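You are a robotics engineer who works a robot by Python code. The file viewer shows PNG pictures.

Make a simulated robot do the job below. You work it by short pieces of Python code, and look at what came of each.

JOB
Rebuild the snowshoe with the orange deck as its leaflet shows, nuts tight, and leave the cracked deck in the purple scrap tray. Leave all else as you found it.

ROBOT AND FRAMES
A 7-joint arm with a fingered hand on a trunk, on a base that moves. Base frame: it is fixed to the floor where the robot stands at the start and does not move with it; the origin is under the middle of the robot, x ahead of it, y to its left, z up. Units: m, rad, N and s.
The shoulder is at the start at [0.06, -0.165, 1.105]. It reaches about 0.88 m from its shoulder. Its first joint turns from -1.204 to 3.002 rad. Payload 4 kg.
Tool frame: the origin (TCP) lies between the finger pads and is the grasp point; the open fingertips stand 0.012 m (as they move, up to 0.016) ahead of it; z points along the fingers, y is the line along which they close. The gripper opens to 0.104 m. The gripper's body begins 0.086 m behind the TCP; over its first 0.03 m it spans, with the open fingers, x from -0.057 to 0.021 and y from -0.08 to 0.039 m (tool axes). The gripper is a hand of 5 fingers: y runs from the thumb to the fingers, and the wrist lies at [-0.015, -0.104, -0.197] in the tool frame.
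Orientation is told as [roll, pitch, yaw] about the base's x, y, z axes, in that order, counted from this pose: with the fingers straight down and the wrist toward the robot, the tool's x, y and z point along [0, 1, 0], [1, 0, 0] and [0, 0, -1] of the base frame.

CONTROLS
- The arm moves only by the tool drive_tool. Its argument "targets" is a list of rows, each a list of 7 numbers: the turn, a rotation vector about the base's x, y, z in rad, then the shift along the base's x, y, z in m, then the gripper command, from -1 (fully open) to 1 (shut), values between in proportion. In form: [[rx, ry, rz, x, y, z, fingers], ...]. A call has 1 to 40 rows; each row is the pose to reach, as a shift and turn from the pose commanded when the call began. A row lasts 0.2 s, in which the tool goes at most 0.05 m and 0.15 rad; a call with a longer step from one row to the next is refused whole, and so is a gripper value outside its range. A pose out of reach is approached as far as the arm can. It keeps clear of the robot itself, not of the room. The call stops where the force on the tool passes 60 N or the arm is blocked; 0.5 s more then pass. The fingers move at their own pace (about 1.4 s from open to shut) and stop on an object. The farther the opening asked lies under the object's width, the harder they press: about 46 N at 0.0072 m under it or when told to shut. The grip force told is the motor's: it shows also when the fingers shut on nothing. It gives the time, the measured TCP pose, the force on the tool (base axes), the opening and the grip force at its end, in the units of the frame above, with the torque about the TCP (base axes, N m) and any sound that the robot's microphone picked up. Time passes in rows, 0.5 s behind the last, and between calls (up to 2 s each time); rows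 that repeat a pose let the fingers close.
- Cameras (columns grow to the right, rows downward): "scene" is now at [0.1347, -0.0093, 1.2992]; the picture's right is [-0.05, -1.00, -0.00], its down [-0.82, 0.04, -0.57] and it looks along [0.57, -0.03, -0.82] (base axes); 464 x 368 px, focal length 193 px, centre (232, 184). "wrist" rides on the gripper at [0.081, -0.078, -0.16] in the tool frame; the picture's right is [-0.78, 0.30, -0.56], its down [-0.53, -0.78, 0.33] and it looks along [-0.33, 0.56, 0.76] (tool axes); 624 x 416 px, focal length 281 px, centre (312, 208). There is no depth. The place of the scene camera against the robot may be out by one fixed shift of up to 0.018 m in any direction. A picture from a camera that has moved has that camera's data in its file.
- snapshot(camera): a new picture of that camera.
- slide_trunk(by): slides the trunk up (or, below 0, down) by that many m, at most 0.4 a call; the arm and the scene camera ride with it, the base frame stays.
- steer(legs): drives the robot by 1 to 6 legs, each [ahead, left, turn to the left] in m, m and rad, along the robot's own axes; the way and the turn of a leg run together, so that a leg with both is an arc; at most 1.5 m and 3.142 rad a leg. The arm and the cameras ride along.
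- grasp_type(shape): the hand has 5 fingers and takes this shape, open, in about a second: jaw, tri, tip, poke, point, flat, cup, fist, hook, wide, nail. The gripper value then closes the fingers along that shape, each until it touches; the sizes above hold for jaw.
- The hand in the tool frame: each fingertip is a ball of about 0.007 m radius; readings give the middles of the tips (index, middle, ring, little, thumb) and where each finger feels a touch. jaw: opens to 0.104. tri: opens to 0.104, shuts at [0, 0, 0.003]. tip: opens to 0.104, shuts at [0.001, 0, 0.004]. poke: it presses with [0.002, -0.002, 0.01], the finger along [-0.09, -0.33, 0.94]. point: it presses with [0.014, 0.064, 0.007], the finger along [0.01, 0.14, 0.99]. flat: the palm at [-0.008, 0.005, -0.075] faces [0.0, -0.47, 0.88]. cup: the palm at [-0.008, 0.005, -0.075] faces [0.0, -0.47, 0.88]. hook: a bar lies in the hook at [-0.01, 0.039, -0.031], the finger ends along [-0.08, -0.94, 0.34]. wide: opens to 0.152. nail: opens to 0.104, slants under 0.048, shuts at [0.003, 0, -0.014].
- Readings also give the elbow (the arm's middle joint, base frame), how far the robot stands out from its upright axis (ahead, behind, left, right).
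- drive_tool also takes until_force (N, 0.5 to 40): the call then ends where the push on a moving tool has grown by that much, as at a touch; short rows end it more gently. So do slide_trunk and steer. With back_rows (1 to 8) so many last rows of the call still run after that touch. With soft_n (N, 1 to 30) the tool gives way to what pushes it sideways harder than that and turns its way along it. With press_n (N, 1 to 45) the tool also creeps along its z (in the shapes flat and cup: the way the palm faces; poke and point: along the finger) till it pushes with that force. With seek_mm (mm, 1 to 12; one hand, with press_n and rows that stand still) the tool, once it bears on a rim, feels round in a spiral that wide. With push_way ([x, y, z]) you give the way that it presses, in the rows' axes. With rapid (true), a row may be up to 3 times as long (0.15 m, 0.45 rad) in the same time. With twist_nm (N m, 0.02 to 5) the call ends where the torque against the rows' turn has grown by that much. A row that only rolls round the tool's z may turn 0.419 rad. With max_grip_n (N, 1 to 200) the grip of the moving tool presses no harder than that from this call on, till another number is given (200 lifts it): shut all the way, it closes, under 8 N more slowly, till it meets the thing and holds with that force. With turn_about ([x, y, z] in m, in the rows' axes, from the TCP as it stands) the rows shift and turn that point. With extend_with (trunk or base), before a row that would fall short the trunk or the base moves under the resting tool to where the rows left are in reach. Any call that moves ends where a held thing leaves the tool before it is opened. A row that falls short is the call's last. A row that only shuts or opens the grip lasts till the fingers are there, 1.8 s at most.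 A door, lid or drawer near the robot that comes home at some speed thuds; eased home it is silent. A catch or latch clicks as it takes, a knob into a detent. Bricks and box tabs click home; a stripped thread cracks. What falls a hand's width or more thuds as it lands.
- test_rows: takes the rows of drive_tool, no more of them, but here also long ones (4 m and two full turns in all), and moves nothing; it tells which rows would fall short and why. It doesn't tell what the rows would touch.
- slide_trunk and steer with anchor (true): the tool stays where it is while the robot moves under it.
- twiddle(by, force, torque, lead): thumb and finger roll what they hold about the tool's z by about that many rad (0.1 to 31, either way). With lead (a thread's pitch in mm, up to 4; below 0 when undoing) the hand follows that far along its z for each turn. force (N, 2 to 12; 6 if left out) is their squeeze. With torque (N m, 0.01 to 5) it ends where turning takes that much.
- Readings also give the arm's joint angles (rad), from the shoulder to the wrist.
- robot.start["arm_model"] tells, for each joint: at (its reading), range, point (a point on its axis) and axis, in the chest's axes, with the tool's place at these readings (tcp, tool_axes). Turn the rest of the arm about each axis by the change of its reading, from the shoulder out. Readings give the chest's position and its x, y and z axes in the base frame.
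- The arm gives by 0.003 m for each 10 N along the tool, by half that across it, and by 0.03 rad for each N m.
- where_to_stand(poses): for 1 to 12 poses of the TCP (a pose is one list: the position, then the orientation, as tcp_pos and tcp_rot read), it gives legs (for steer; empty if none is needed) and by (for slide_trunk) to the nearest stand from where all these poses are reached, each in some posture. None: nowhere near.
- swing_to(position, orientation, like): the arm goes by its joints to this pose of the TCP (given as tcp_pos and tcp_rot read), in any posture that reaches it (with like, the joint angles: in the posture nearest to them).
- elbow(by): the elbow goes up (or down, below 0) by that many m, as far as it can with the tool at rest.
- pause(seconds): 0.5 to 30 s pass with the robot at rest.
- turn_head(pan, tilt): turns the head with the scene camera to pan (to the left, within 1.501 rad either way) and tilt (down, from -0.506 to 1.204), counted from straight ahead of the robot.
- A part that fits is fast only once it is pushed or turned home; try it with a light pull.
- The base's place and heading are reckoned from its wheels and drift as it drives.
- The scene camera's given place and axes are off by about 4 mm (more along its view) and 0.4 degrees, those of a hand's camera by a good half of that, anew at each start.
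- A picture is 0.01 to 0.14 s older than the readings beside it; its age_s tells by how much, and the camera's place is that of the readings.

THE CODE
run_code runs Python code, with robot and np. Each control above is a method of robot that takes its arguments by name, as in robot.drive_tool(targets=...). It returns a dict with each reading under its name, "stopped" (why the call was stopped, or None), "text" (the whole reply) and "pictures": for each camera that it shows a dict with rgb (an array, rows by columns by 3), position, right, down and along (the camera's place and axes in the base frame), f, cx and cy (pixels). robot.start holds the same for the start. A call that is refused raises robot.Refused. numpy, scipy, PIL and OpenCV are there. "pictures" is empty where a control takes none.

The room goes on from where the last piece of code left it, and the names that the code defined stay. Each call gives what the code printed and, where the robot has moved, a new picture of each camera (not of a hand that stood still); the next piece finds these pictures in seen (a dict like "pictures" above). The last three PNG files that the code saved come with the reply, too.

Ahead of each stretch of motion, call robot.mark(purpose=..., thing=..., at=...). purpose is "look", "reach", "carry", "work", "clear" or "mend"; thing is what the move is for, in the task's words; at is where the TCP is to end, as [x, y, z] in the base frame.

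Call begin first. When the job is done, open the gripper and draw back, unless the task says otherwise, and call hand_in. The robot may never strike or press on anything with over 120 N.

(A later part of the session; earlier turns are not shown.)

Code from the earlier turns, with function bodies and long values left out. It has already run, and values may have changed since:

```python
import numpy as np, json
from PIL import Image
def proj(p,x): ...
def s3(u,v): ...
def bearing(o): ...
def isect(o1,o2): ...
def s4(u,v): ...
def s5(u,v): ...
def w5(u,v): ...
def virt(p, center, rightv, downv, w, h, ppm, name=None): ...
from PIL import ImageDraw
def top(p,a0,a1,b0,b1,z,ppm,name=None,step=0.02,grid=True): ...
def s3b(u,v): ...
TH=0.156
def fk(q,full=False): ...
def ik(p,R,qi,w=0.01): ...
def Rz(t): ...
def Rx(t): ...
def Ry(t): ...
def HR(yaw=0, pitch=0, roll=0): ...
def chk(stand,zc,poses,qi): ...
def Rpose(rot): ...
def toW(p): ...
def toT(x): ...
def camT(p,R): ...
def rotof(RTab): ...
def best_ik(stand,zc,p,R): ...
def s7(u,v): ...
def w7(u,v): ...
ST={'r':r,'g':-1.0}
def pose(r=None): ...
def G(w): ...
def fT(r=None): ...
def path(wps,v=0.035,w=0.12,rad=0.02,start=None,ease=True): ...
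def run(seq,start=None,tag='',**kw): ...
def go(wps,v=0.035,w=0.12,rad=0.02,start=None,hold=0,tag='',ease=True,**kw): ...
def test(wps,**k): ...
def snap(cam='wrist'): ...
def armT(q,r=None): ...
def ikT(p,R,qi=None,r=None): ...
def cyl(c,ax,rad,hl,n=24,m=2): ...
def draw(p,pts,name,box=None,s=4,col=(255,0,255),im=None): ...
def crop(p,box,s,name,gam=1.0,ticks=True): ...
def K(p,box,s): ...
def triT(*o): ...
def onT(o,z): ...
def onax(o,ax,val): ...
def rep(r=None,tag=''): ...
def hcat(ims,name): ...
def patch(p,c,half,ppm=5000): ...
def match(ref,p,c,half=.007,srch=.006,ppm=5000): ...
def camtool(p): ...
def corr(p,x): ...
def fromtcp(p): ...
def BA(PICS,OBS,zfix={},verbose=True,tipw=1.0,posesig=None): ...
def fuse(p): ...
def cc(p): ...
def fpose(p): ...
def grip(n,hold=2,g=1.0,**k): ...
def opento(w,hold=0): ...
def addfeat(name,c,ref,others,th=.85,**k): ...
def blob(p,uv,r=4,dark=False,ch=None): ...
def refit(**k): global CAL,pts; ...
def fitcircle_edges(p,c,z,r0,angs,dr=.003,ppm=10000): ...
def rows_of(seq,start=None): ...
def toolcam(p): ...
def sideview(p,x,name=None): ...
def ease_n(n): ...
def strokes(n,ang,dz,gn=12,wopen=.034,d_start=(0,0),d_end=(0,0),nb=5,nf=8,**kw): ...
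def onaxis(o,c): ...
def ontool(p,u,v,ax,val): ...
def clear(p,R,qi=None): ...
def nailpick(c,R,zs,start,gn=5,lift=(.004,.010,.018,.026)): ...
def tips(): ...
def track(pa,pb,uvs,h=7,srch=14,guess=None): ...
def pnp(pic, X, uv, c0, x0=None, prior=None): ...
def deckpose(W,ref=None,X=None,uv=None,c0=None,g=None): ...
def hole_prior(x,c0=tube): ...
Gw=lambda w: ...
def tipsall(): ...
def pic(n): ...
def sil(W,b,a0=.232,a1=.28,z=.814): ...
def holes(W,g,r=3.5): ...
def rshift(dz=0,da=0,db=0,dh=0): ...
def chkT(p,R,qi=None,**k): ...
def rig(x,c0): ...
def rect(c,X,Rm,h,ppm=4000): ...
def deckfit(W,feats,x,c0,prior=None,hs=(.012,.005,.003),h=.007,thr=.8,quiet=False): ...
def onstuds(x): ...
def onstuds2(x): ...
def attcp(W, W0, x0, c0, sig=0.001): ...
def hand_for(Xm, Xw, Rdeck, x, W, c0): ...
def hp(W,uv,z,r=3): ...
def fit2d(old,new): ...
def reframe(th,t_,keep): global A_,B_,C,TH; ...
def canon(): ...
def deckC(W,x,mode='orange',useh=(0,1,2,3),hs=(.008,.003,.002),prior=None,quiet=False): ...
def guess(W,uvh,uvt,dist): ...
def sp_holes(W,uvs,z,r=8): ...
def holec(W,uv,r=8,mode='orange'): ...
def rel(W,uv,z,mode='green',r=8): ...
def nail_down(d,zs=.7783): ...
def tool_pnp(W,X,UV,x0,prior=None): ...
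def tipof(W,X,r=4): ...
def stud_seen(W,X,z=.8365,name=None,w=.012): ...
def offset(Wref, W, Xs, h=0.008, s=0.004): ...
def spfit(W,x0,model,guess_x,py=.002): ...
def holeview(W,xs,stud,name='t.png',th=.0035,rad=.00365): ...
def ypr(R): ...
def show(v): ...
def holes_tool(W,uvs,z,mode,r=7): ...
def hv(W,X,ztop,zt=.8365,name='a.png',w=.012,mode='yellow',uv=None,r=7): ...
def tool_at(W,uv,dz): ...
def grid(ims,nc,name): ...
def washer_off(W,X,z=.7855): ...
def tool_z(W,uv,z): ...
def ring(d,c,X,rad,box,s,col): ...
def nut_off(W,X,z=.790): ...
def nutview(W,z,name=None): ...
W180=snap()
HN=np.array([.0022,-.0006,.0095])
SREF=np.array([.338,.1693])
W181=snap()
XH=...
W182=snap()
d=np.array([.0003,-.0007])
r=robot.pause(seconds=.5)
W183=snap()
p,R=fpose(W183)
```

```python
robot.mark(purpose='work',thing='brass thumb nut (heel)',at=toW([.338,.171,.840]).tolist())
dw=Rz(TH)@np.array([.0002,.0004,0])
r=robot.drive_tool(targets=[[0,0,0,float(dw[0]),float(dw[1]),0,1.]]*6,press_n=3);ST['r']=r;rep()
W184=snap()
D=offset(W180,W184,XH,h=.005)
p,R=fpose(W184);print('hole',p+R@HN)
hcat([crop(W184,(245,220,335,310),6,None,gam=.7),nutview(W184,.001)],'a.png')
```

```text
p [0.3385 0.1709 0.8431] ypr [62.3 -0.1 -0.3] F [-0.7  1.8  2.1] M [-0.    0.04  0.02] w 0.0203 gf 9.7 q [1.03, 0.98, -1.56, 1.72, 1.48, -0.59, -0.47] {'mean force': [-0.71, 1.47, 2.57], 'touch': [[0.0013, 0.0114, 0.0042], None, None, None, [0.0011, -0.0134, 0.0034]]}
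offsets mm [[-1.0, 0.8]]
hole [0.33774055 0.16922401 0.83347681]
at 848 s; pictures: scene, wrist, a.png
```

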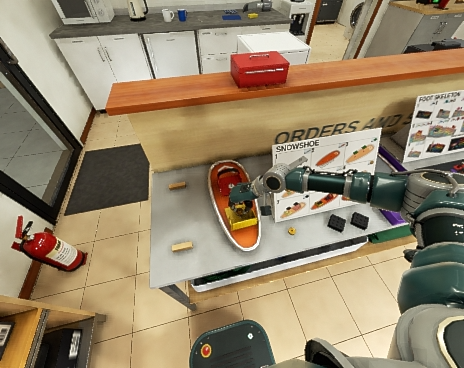

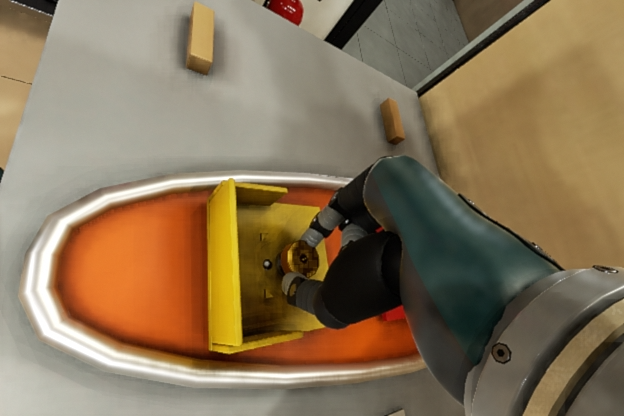

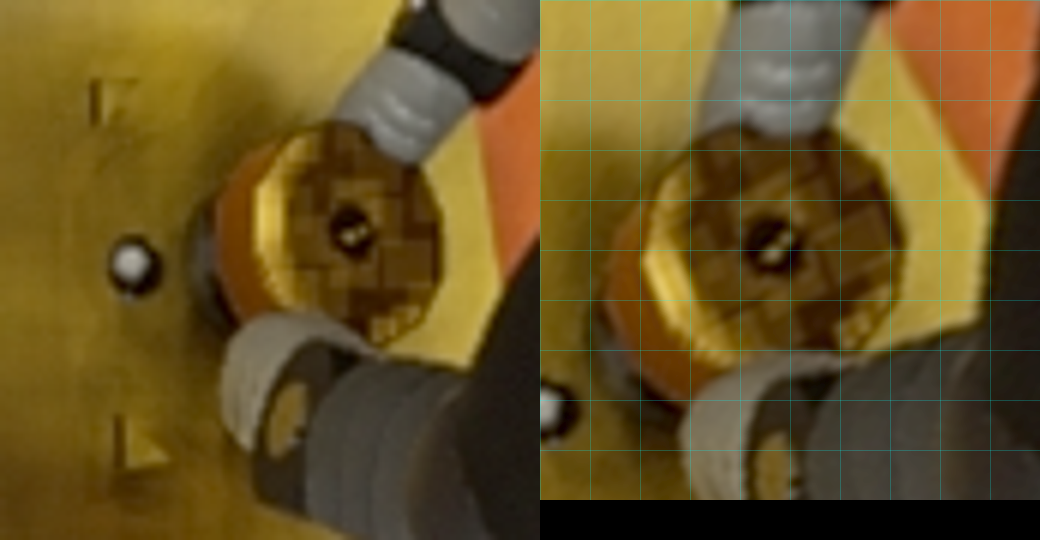

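```python
p,R=pose();S=p+R@np.array([.0016,-.0004,0]);print(S)
fix=np.array([-.0002,.0004,0])
seq=[]
for s in list(ease_n(11))+[1]:
    Q=Rz(-np.radians(100)*s);seq.append((S+fix*min(1,3*s)+Q@(p-S),Q@R,1.))
r=run(seq,press_n=2)
W185=snap()
hcat([crop(W185,(245,220,335,310),6,None,gam=.7),nutview(W185,.001)],'a.png')
```

```text
[0.33808527 0.16926679 0.8430928 ]
 p [0.3391 0.1686 0.8439] ypr [-37.7  -0.1   0.2] F [ 0.3 -1.   1.6] M [ 0.01 -0.02  0.02] w 0.0203 gf 9.6 q [0.63, 0.66, -1.13, 1.9, 0.2, -1.67, 1.69] {'touch': [[0.0008, 0.0123, 0.0034], None, None, None, [0.0007, -0.0126, 0.0035]]}
at 850 s; pictures: scene, wrist, a.png
```

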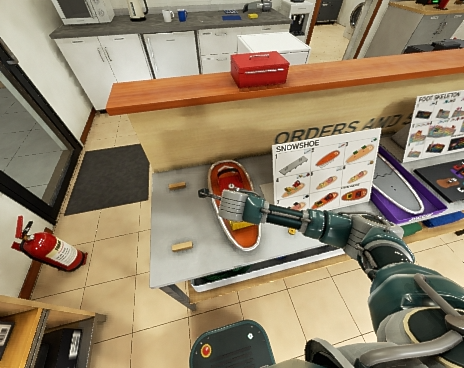

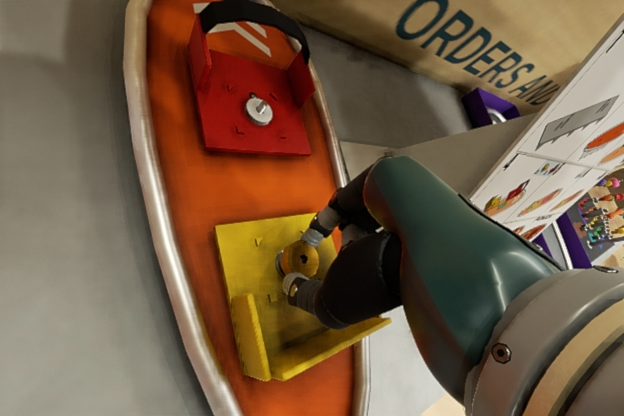

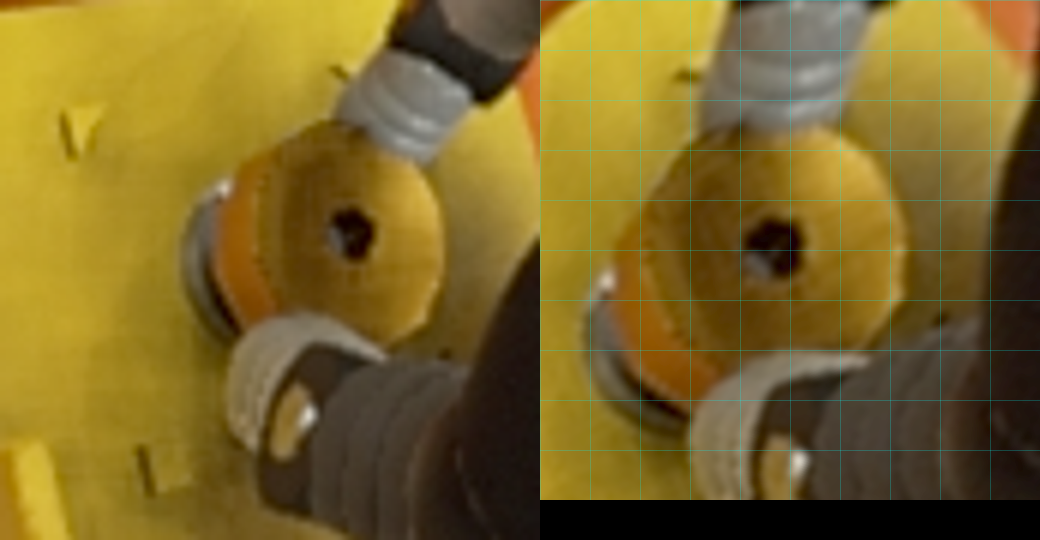

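```python
def stroke(back,fwd,shift=(0,0,0),dz=0.,gn=10,wopen=.034,nb=8,nf=10,d_end=(0,0),quiet=False,**kw):
    M=Rz(TH);sh=M@np.array(shift,float);de=M@np.r_[d_end,0];rows=[[0,0,0,0,0,0,G(wopen)]]
    b,f=np.radians(back),np.radians(fwd)
    for s in list(ease_n(nb))+[1]: rows.append([0,0,b*s,*(sh*s),G(wopen)])
    rows+=[[0,0,b,*sh,1.]]*2
    for s in list(ease_n(nf))+[1]: rows.append([0,0,b-f*s,*(sh+de*s+np.array([0,0,dz*s])),1.])
    r=robot.drive_tool(targets=[[float(x) for x in w] for w in rows],max_grip_n=gn,**kw);ST['r']=r;ST['g']=1.
    p,R=pose();print('t%.0f'%r['time_s'],p.round(4),ypr(R),'F',fT(r),'Mz',r['moment'][2],'w',r['width'],'gf',r['grip_force'],r['stopped'],r.get('sound'),[None if x is None else np.round(x,4).tolist() for x in r.get('touch',[]) if x])
    return r
p,R=pose()
r=stroke(99.7,120,shift=(-.0011,.0007,-.0022),dz=-.0003,twist_nm=.15)
W186=snap()
r=stroke(120,120,dz=-.0003,twist_nm=.15) if not r['stopped'] and np.hypot(*fT(r)[:2])<3 else r
W187=snap()
hcat([nutview(W185,.001),nutview(W186,-.001),nutview(W187,-.001)],'a.png')
```

```text
t857 [0.3389 0.1691 0.8402] [-58.3  -0.1   0.1] F [ 1.1 -1.9  0.9] Mz 0.05 w 0.0184 gf 10.2 None None [[0.0, 0.0113, 0.0047], [-0.0014, -0.0141, 0.0033]]
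t864 [0.338  0.1683 0.8405] [-58.   -0.1   0. ] F [-0.5 -2.9  0.6] Mz 0.04 w 0.0218 gf 10.1 None None [[-0.0007, 0.0128, 0.0038], [0.001, -0.0132, 0.0038]]
at 864 s; pictures: scene, wrist, a.png
```

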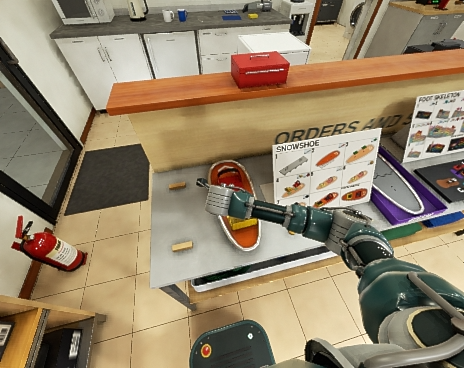

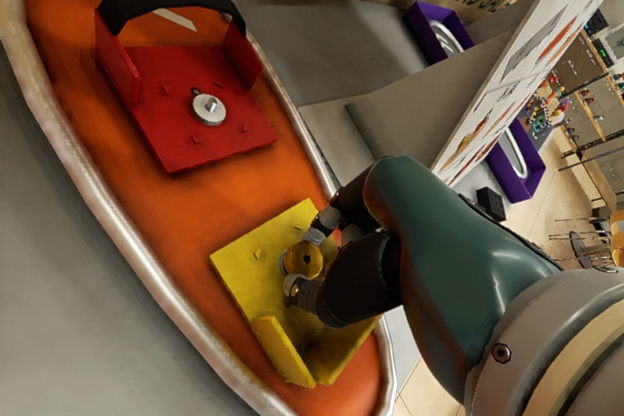

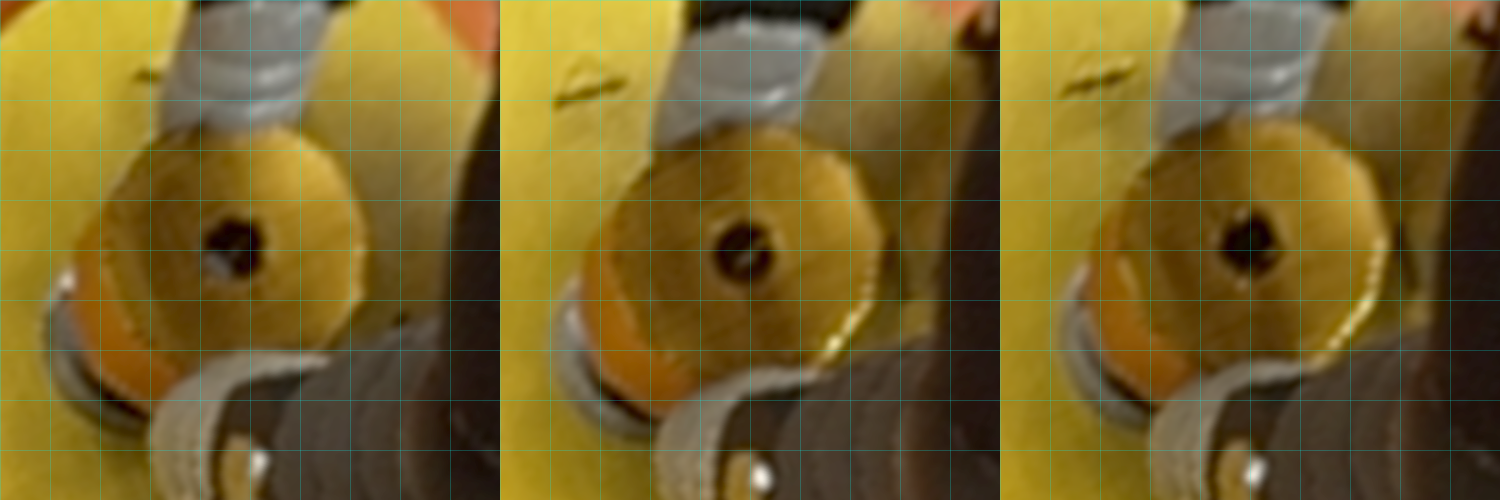

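```python
NS=340
for i in range(4):
    F=fT(ST['r']);sh=np.clip(np.array([F[0],F[1],0])*.00014,-.0005,.0005)
    r=stroke(120,120,shift=sh,dz=-.0003,twist_nm=.15);NS+=120
    if r['stopped'] or np.hypot(*fT(r)[:2])>4.5: break
W188=snap();print(NS)
hcat([nutview(W186,-.001),nutview(W187,-.001),nutview(W188,-.001)],'a.png')
```

```text
t870 [0.3374 0.1701 0.8393] [-58.1  -0.2  -0.2] F [ 0.  -1.1  0.6] Mz 0.04 w 0.0224 gf 10.2 None None [[0.0007, 0.0132, 0.0028], [-0.0014, -0.012, 0.0031]]
t877 [0.3381 0.1696 0.8401] [-58.4  -0.2  -0.2] F [-1.1 -0.2 -0.4] Mz 0.0 w 0.0199 gf 10.0 None None [[-0.001, 0.0142, 0.0041], [0.0011, -0.0126, 0.0027]]
t884 [0.3384 0.1683 0.8389] [-58.1  -0.1  -0.3] F [0.6 1.4 0.7] Mz -0.03 w 0.0222 gf 10.3 None None [[-0.0002, 0.0128, 0.0044], [0.0019, -0.013, 0.0029]]
t891 [0.3384 0.1685 0.8386] [-58.2  -0.1   0.1] F [ 1.   2.1 -0.4] Mz 0.04 w 0.0208 gf 10.2 None None [[0.0012, 0.0122, 0.0037], [-0.0011, -0.0131, 0.0032]]
820
at 891 s; pictures: scene, wrist, a.png
```

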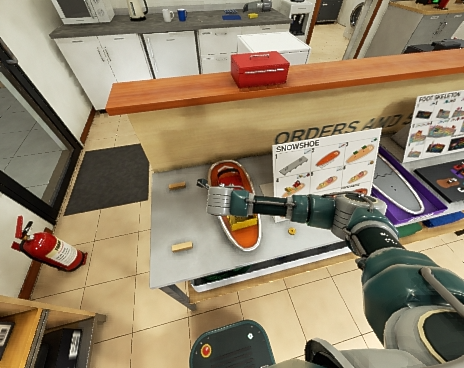

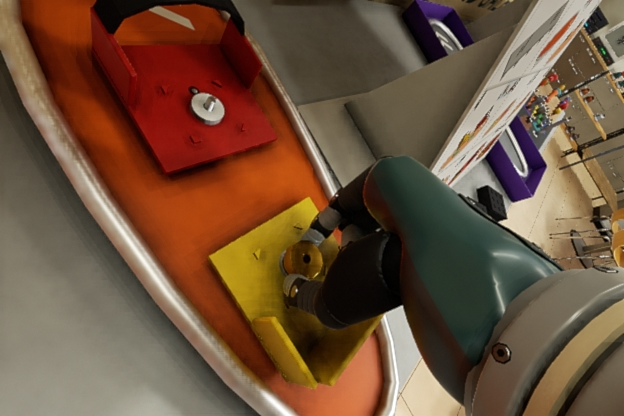

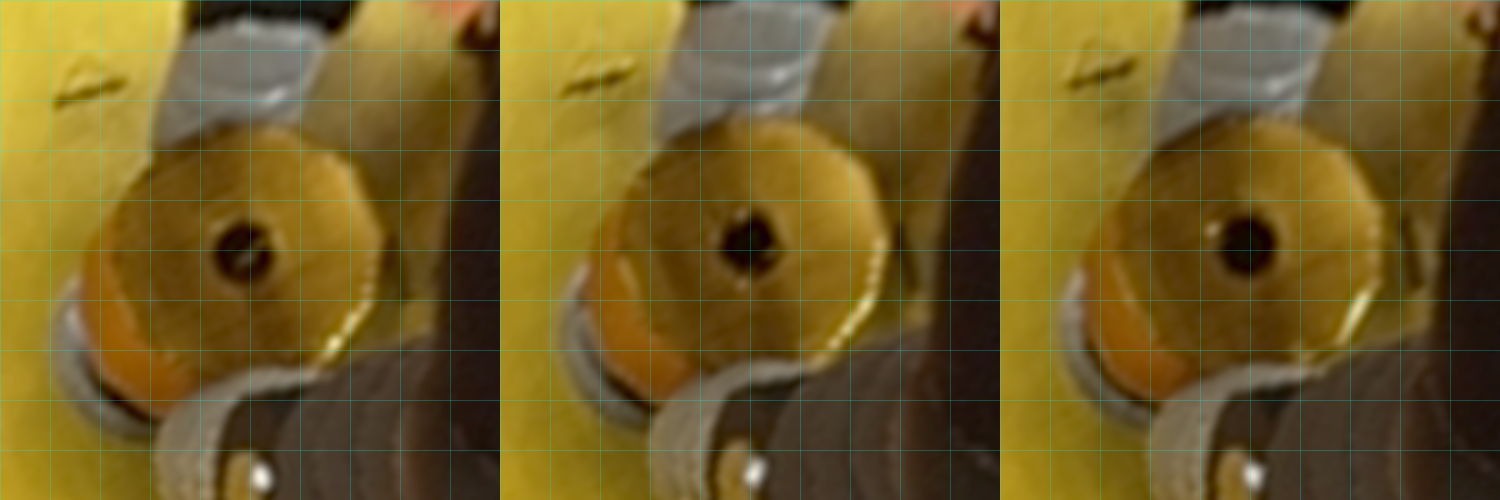

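```python
for i in range(8):
    F=fT(ST['r']);sh=np.clip(np.array([F[0],F[1],0])*.00008,-.0004,.0004)
    r=stroke(120,120,shift=sh,dz=-.00028,twist_nm=.12,gn=12);NS+=120
    if r['stopped'] or np.hypot(*fT(r)[:2])>4.5 or abs(r['moment'][2])>.1: break
W189=snap();print(NS)
hcat([nutview(W188,-.001),nutview(W189,-.001)],'a.png')
```

```text
t897 [0.3401 0.17   0.8386] [-58.2  -0.3   0.1] F [2.2 1.6 0.6] Mz 0.03 w 0.0217 gf 12.0 None None [[0.0003, 0.0114, 0.004], [0.0012, -0.0143, 0.0021]]
t904 [0.3377 0.1701 0.8389] [-58.2  -0.1   0.1] F [-1.2 -1.9  0.2] Mz 0.03 w 0.0206 gf 12.0 None None [[0.0009, 0.0118, 0.0042], [-0.0017, -0.013, 0.0029]]
t911 [0.3377 0.1701 0.8377] [-57.9  -0.3   0.1] F [-2.1 -2.8 -0.6] Mz 0.01 w 0.0212 gf 12.2 None None [[0.0007, 0.0112, 0.004], [-0.0002, -0.0126, 0.0031]]
t918 [0.3378 0.1699 0.8377] [-58.1  -0.2   0. ] F [-2.6 -0.8  1.4] Mz 0.02 w 0.0222 gf 12.5 None None [[0.001, 0.0129, 0.0037], [0.0002, -0.0117, 0.003]]
t925 [0.3381 0.1698 0.8372] [-58.3   0.1  -0.1] F [-0.2  3.1  0.6] Mz 0.08 w 0.0242 gf 11.4 None None [[0.0006, 0.0125, 0.0033], [0.001, -0.0128, 0.0025]]
t932 [0.34   0.1669 0.8363] [-57.6  -0.3  -0.9] F [ 6.3 -5.3  2.1] Mz 0.1 w 0.0095 gf 12.0 None None [[0.0011, 0.0107, 0.005], [0.0, -0.0128, 0.0026]]
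1540
at 932 s; pictures: scene, wrist, a.png
```

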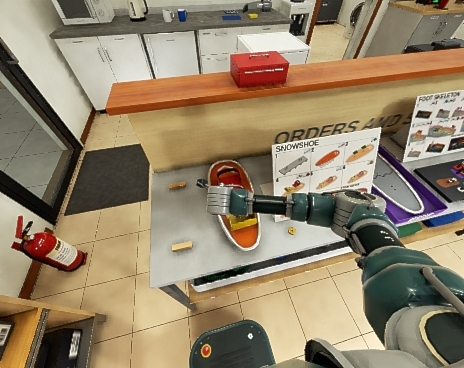

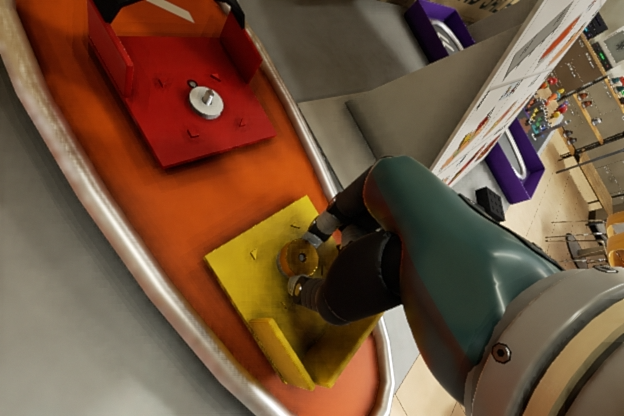

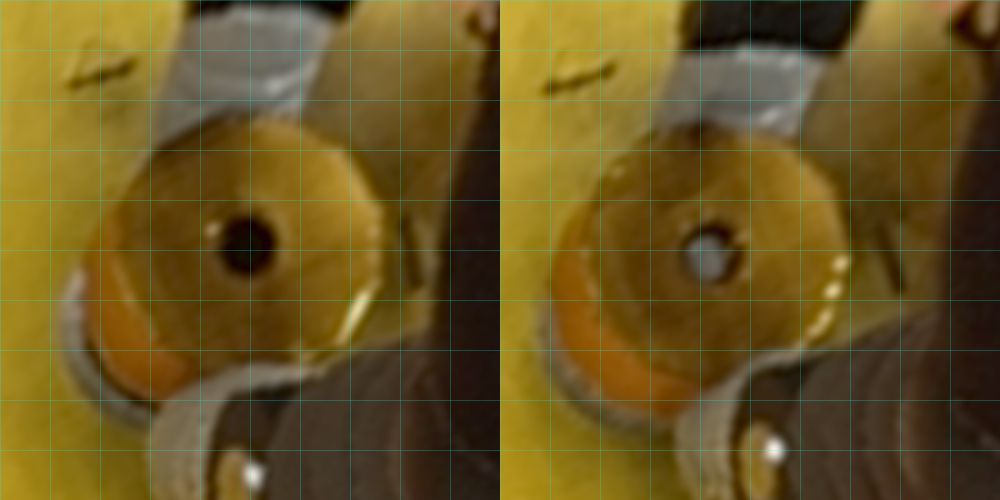

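```python
opento(.036,1)
W190=snap();p,R=fpose(W190)
c=cc(W190);print(onT((c,*holec(W190,proj(c,toW([.338,.1693,.8385])),7,'orange')),.8385),p)
hcat([top(cc(W190),.318,.358,.15,.19,.8385,14000,None,step=.005),nutview(W190,-.001)],'a.png')
XS2=[np.array(x) for x in [(.339,.299,.827),(.291,.263,.8215),(.387,.263,.8215),(.289,.207,.8215),(.385,.207,.8215)]]
for W in (W189,W190): offset(W188,W,XS2,h=.008)
```

```text
open p [0.34   0.167  0.8361] ypr [-57.6  -0.5  -1. ] F [-0.7 -0.1 -0.5] M [ 0.01 -0.   -0.03] w 0.0382 gf 0.1 q [0.85, 0.61, -1.38, 1.79, 0.42, -1.83, 2.12] {'mean force': [1.52, -0.62, 0.89]}
[0.3367 0.1696 0.8385] [0.339565   0.1665666  0.83695654]
offsets mm [[-2.0, 0.9], [-1.6, 0.7], [-2.0, 0.7], [-2.7, -1.0], [-3.0, 0.5]]
offsets mm [[-2.1, 0.9], [-1.7, 0.7], [-2.5, 0.6], [-2.6, -1.0], [-3.0, 0.4]]
at 934 s; pictures: scene, wrist, a.png
```

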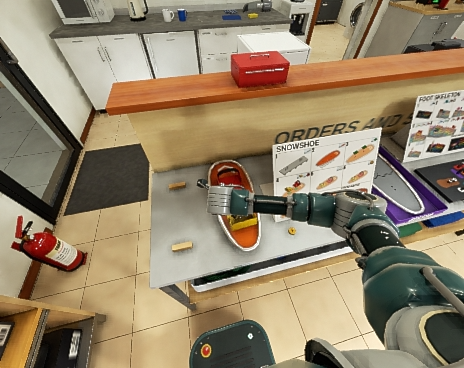

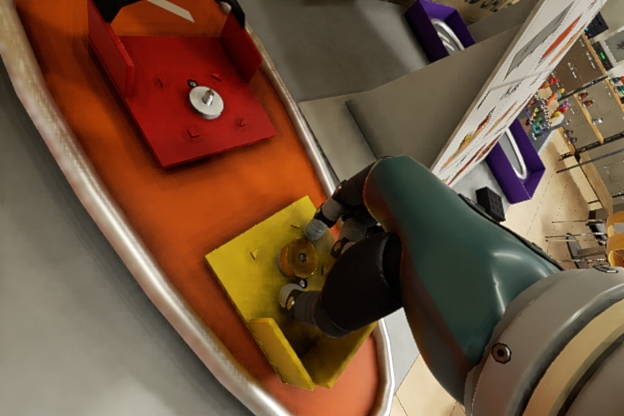

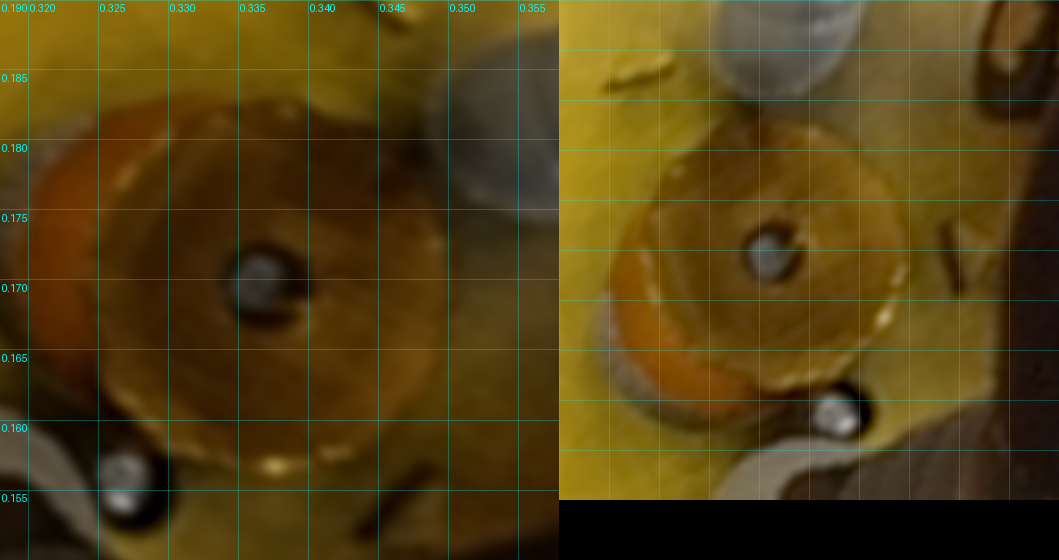

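```python
p,R=pose()
st=(np.array([.3388,.1685,.8368]),HR(-58))
r=go([([.3372,.1694,.8368],HR(0),None)],w=.2,start=st,hold=1)
W191=snap()
def nut_on(W,X,z=.8385):
    c=cc(W);Q=onT((c,*holec(W,proj(c,toW([*X,z])),7,'orange')),z);p,R=fpose(W);d=Q-(p+R@np.array([.0005,-.0007,0]));print('nut',Q,'tcp',p.round(4),'off',d[:2].round(4));return d[:2]
d=nut_on(W191,(.337,.1695))
hcat([top(cc(W191),.318,.358,.15,.19,.8385,14000,None,step=.005),nutview(W191,-.0017)],'a.png')
```

```text
p [0.3368 0.1708 0.8374] ypr [ 0.1 -0.2 -0.2] F [-0.8  0.7 -0.1] M [ 0.01 -0.04  0.03] w 0.0371 gf 0.1 q [0.95, 0.9, -1.58, 1.95, 0.35, -1.08, 1.4] {}
nut [0.3375 0.1704 0.8385] tcp [0.3365 0.1705 0.8373] off [0.0015 0.0006]
at 936 s; pictures: scene, wrist, a.png
```

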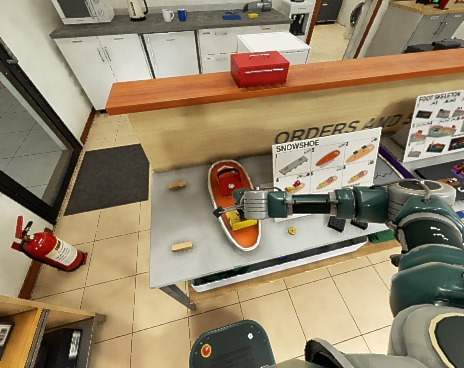

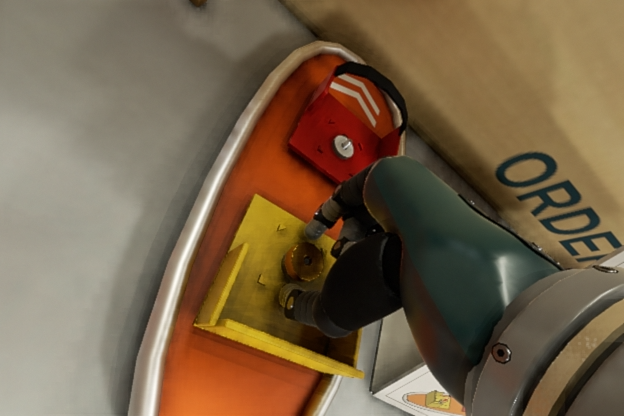

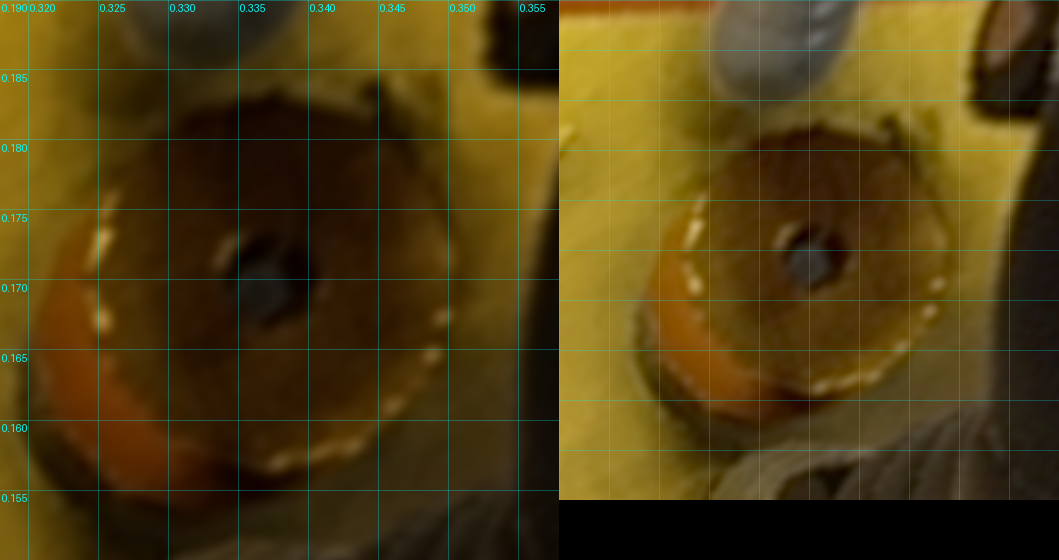

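```python
dw=Rz(TH)@np.array([.0006,-.0002,0])
r=robot.drive_tool(targets=[[0,0,0,float(dw[0]),float(dw[1]),0,1.]]*4,max_grip_n=30);ST['r']=r;ST['g']=1.;rep()
W192=snap()
rows=[[0,0,float(-.06*(i+1)),0,0,0,1.] for i in range(12)]
r=robot.drive_tool(targets=rows,twist_nm=.2);ST['r']=r;rep()
W193=snap()
hcat([top(cc(W),.313,.363,.145,.195,.8385,12000,None,step=.005) for W in (W192,W193)],'a.png')
```

```text
p [0.338  0.1704 0.8365] ypr [ 0.3 -0.2 -0.1] F [-0.9  1.6 -0.8] M [-0.03  0.02  0.11] w 0.0188 gf 30.2 q [0.95, 0.9, -1.58, 1.95, 0.34, -1.08, 1.4] {'mean force': [-0.87, -0.36, 0.19], 'touch': [[-0.0007, 0.0122, 0.0041], None, None, None, [0.0008, -0.0142, 0.0022]]}
 p [0.3399 0.1681 0.8356] ypr [-41.2  -0.1  -0.5] F [ 6.6 -4.7  0.4] M [ 0.01 -0.04  0.04] w 0.0181 gf 30.5 q [0.87, 0.69, -1.45, 1.87, 0.36, -1.66, 1.94] {'touch': [[0.0017, 0.0123, 0.0032], None, None, None, [0.0021, -0.0133, 0.0023]]}
at 941 s; pictures: scene, wrist, a.png
```

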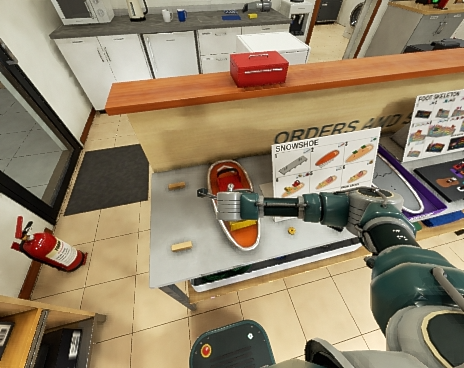

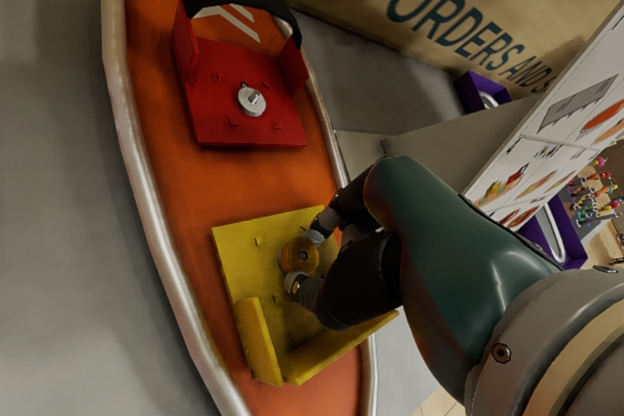

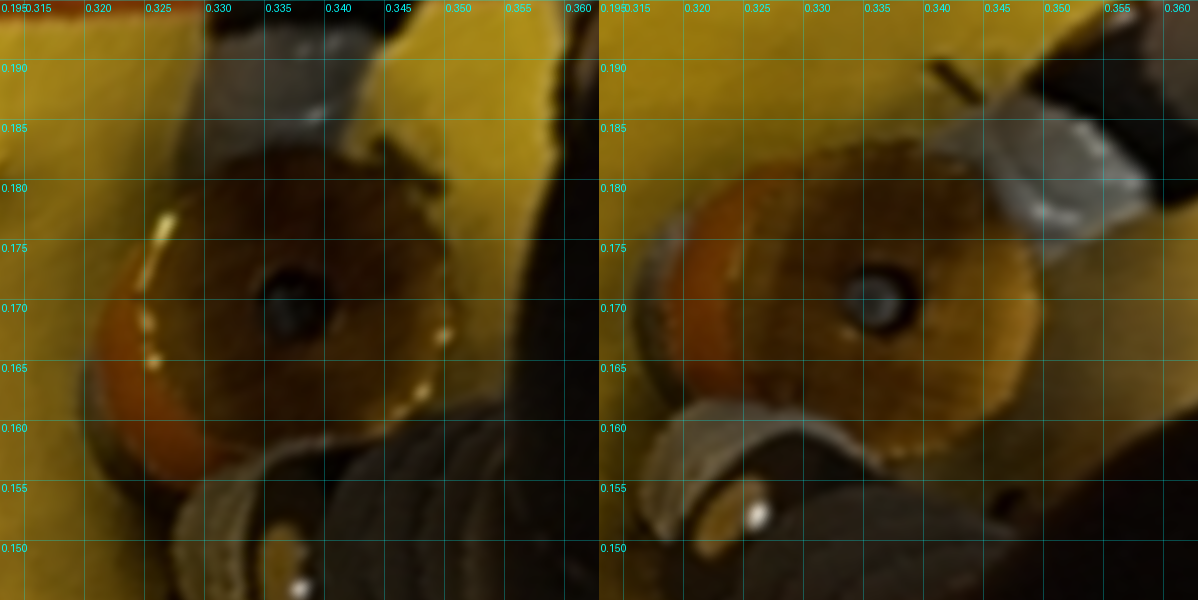

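```python
print(ST['r']['text'])
opento(.036,1)
W194=snap()
from scipy.ndimage import map_coordinates,gaussian_filter
def polyfit12(W,X,z=.8385,name=None):
    c=cc(W);Q=onT((c,*holec(W,proj(c,toW([*X,z])),7,'orange')),z)
    im=np.asarray(top(c,Q[0]-.02,Q[0]+.02,Q[1]-.02,Q[1]+.02,z,12000,None,grid=False)).astype(float)
    g=np.sqrt(im/255)
    gx=np.stack([gaussian_filter(g[...,k],3,order=(0,1)) for k in range(3)],-1);gy=np.stack([gaussian_filter(g[...,k],3,order=(1,0)) for k in range(3)],-1)
    def pts(ph,cx,cy,Rr):
        P=[];N=[]
        for k in range(12):
            a0,a1=ph+k*np.pi/6,ph+(k+1)*np.pi/6;v0=np.array([np.cos(a0),-np.sin(a0)])*Rr;v1=np.array([np.cos(a1),-np.sin(a1)])*Rr
            for s in np.linspace(.08,.92,8): P.append(v0+(v1-v0)*s+[cx,cy]);N.append([np.cos((a0+a1)/2),-np.sin((a0+a1)/2)])
        return np.array(P),np.array(N)
    def score(x,ph):
        P,N=pts(ph,*x);v=[map_coordinates(gx[...,k],[P[:,1],P[:,0]],order=1)*N[:,0]+map_coordinates(gy[...,k],[P[:,1],P[:,0]],order=1)*N[:,1] for k in range(3)]
        return -np.linalg.norm(v,axis=0).mean()
    from scipy.optimize import minimize
    out=[]
    for ph in range(0,30,2):
        s=minimize(score,[240,240,161],args=(np.radians(ph),),method='Nelder-Mead',options=dict(xatol=.2,initial_simplex=np.array([[240,240,161],[244,240,161],[240,244,161],[240,240,164]])));out.append((s.fun,ph,s.x))
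    f,ph,x=min(out,key=lambda t:t[0]);print('phase',ph,x.round(1),[round(-o[0]*1e4) for o in out])
    I=Image.fromarray((g*255).astype('uint8'));d=ImageDraw.Draw(I)
    for k in range(12):
        a=np.radians(ph+30*k);u,v=x[0]+np.cos(a)*x[2],x[1]-np.sin(a)*x[2];d.ellipse([u-2,v-2,u+2,v+2],fill=(0,255,255))
    return I
grid([polyfit12(W,(.337,.17)) for W in (W190,W191,W192,W193,W194)],3,'a.png')
```

```text
time_s: 941.3
tcp_pos: [0.7159, -0.1369, 0.8356]
tcp_rot: [-0.009, 0.002, 0.995]
ft_force: [7.2, -3.7, 0.4]
moment: [0.02, -0.04, 0.04]
width: 0.0181
grip_force: 30.5
shape: tip
fingertips: [[0.0002, 0.0145, 0.0028], [-0.0086, -0.0022, -0.0585], [-0.0253, -0.004, -0.0654], [-0.0361, -0.0052, -0.071], [0.0, -0.0169, 0.0012]]
touch: [[0.0017, 0.0123, 0.0032], -, -, -, [0.0021, -0.0133, 0.0023]]
joint angles: [0.871, 0.688, -1.452, 1.871, 0.356, -1.658, 1.936]
elbow: [0.9719, -0.3203, 1.0945]
joints allow a turn about the tool's z of: [1.222, -1.571]
trunk travel left (down, up): [-0.766, 0.144]
robot x, y, heading: [0.6489, -0.6401, 1.714]
stands out: [0.533, 0.24, 0.24, 0.436]
chest position: [0.6514, -0.6405, 1.2707]
chest axes: [[-0.1422, 0.9898, -0.0013], [-0.9898, -0.1422, 0.0033], [0.0031, 0.0017, 1.0]]
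head pan, tilt: [-0.248, 0.901]
open p [0.3402 0.1675 0.8369] ypr [-41.2  -0.2  -0.4] F [-0.3  0.6  2.2] M [0.06 0.03 0.01] w 0.0351 gf 0.1 q [0.87, 0.69, -1.45, 1.88, 0.36, -1.66, 1.94] {'mean force': [1.67, -0.8, 1.26], 'touch': [[0.0039, 0.0264, 0.0112], None, None, None, [0.0033, -0.0297, 0.0109]]}
phase 28 [241.7 241.4 163.4] [169, 166, 161, 157, 152, 151, 151, 153, 153, 152, 153, 156, 162, 167, 171]
phase 28 [238.1 246.5 163.5] [197, 195, 192, 188, 186, 182, 177, 170, 168, 169, 173, 180, 187, 195, 198]
phase 24 [238.7 238.4 161. ] [196, 190, 182, 185, 183, 179, 183, 186, 187, 195, 202, 206, 209, 205, 201]
phase 24 [243.1 242.8 162.4] [156, 151, 149, 149, 150, 151, 155, 159, 164, 167, 173, 176, 176, 170, 164]
phase 22 [240.4 241.5 162.8] [143, 138, 133, 131, 129, 127, 128, 131, 136, 142, 148, 152, 152, 150, 147]
at 944 s; pictures: scene, wrist, a.png
```

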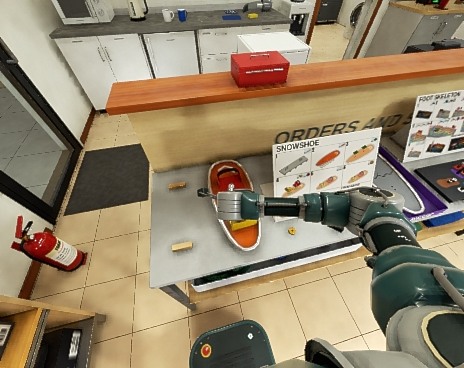

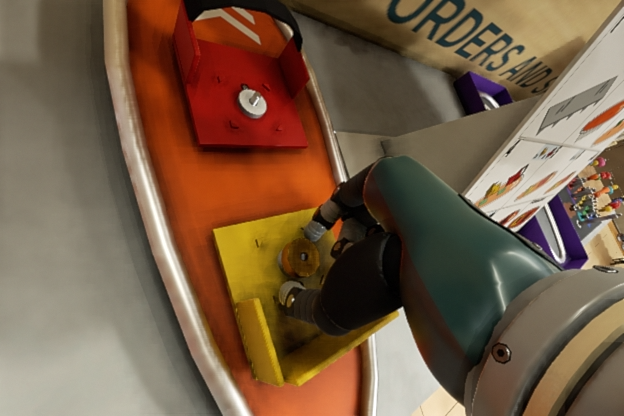

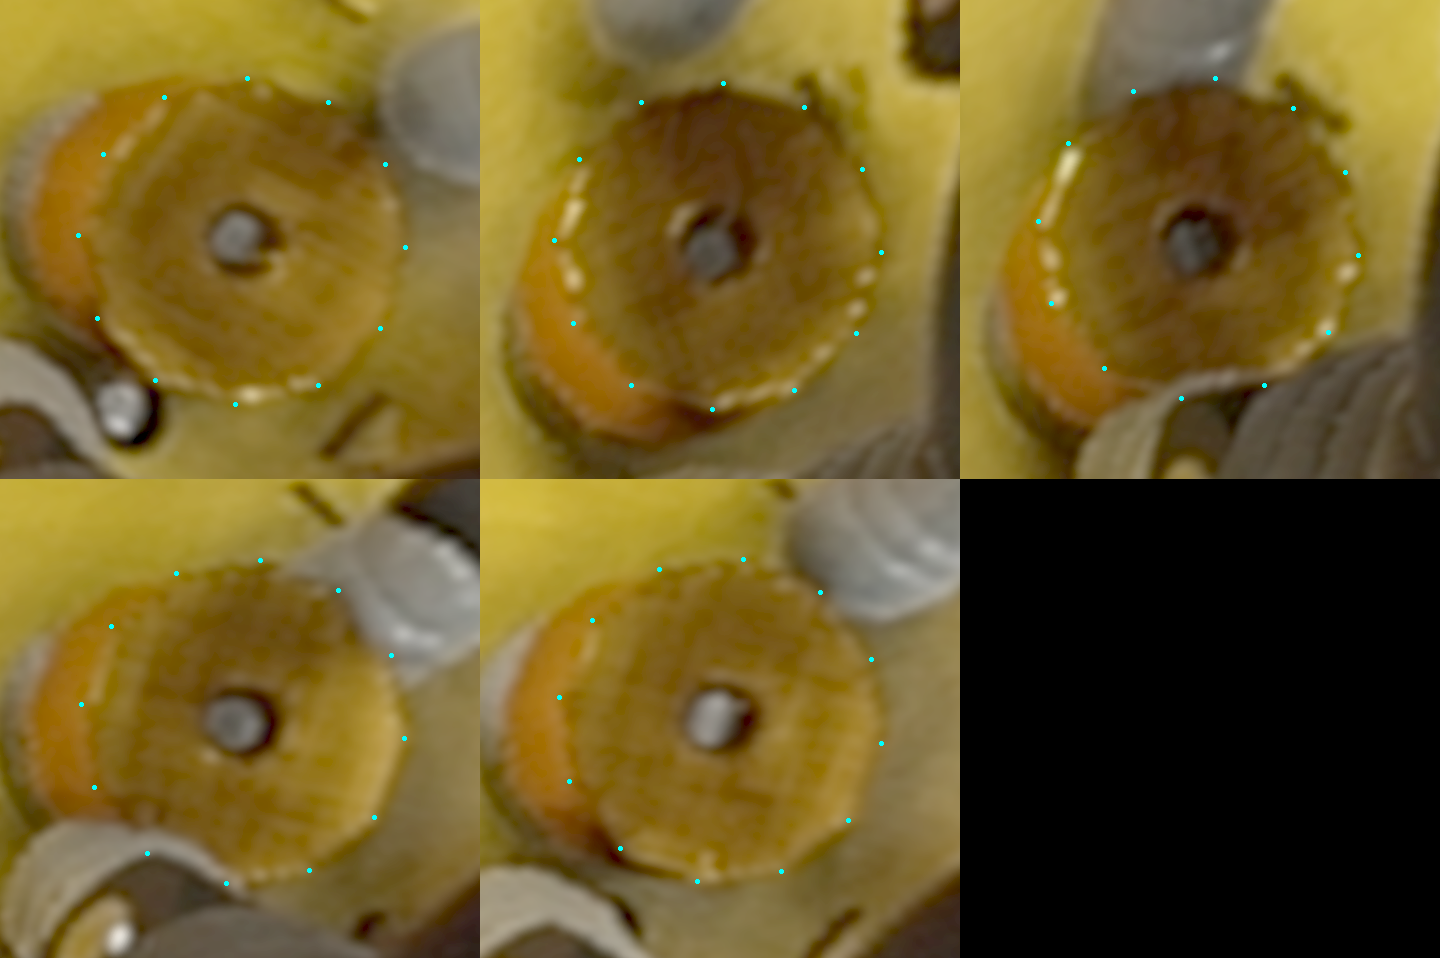

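```python
p,R=pose()
robot.mark(purpose='clear',thing='brass thumb nut (heel)',at=toW([.338,.169,.875]).tolist())
r=go([([.3385,.169,.845],R,None),([.3385,.169,.872],R,None)],v=.014,rad=.002)
W195=snap()
RN=HR(-46);cN=np.array([.5155,.0685]);TM=np.array([.0003,-.0005,0]);t=np.r_[cN,0]-RN@TM
wps=[([.345,.165,.892],HR(-42),None),([.42,.10,.895],HR(-45),None),([t[0]-.01,t[1],.85],RN,G(.038)),([t[0],t[1],.818],RN,G(.038))]
q=np.array(ST['r']['joint angles'])
for s in path(wps,v=.03,w=.13)[::2]:
    c=clear(s[0],s[1],q);q=np.array(c['q']);print(s[0].round(3),ypr(s[1]),c)
robot.mark(purpose='reach',thing='brass thumb nut (toe)',at=toW([*t[:2],.792]).tolist())
r=go(wps,v=.03,w=.13)
r=go([([t[0],t[1],.804],RN,None)],v=.005,start=ST['cmd'],hold=1);tipsall()
W196=snap()
d=nut_off(W196,cN,.7895)
hcat([top(cc(W196),.48,.55,.035,.105,.7895,9000,None,step=.005),crop(W195,(230,215,340,325),5.5,None,gam=.7)],'a.png')
```

```text
p [0.3353 0.1716 0.8714] ypr [-41.2  -0.2  -0.5] F [ 0.  -1.1  0.1] M [0.   0.01 0.01] w 0.0354 gf 0.0 q [0.91, 0.69, -1.4, 1.93, 0.41, -1.73, 1.9] {}
[0.34  0.169 0.881] [-41.5  -0.1  -0.3] {'err': 0.0, 'leaf': 0.154, 'slab': 0.211, 'q': [0.91, 0.72, -1.39, 1.96, 0.42, -1.74, 1.9], 'm': 0.27}
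[0.375 0.139 0.893] [-43.2   0.    0. ] {'err': 0.0, 'leaf': 0.151, 'slab': 0.231, 'q': [0.89, 0.85, -1.38, 2.09, 0.42, -1.75, 1.94], 'm': 0.26}
[0.415 0.105 0.893] [-44.8   0.    0. ] {'err': 0.0, 'leaf': 0.153, 'slab': 0.259, 'q': [0.84, 1.0, -1.38, 2.2, 0.41, -1.71, 1.98], 'm': 0.3}
[0.459 0.086 0.875] [-45.4   0.    0. ] {'err': 0.0, 'leaf': 0.143, 'slab': 0.282, 'q': [0.78, 1.14, -1.41, 2.21, 0.37, -1.58, 1.99], 'm': 0.3}
[0.501 0.071 0.849] [-46.   0.   0.] {'err': 0.0, 'leaf': 0.128, 'slab': 0.305, 'q': [0.72, 1.24, -1.44, 2.17, 0.31, -1.42, 2.01], 'm': 0.34}
[0.516 0.069 0.818] [-46.   0.   0.] {'err': 0.0, 'leaf': 0.108, 'slab': 0.321, 'q': [0.68, 1.24, -1.47, 2.09, 0.26, -1.33, 2.04], 'm': 0.42}
 p [0.5165 0.0687 0.8163] ypr [-46.   -0.1   0.3] F [ 0.3 -0.  -0.4] M [0.   0.   0.01] w 0.0363 gf 0.0 q [0.69, 1.24, -1.48, 2.1, 0.26, -1.34, 2.05] {}
 p [0.5161 0.0674 0.8036] ypr [-46.1  -0.2   0.3] F [ 0.6  0.1 -0.8] M [0.   0.02 0.01] w 0.0363 gf 0.1 q [0.67, 1.22, -1.48, 2.07, 0.23, -1.32, 2.06] {}
   tool [[0.0006, 0.0262, 0.004], [-0.0088, -0.0046, -0.0474], [-0.0252, -0.0072, -0.0551], [0.0002, -0.0276, 0.0037]]
   table [[0.5345, 0.086, 0.7995], [0.5192, 0.0578, 0.851], [0.5287, 0.0441, 0.8586], [0.496, 0.0484, 0.8]]
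nut [0.5156 0.0667 0.7895] off [ 0.0006 -0.0008]
at 950 s; pictures: scene, wrist, a.png
```

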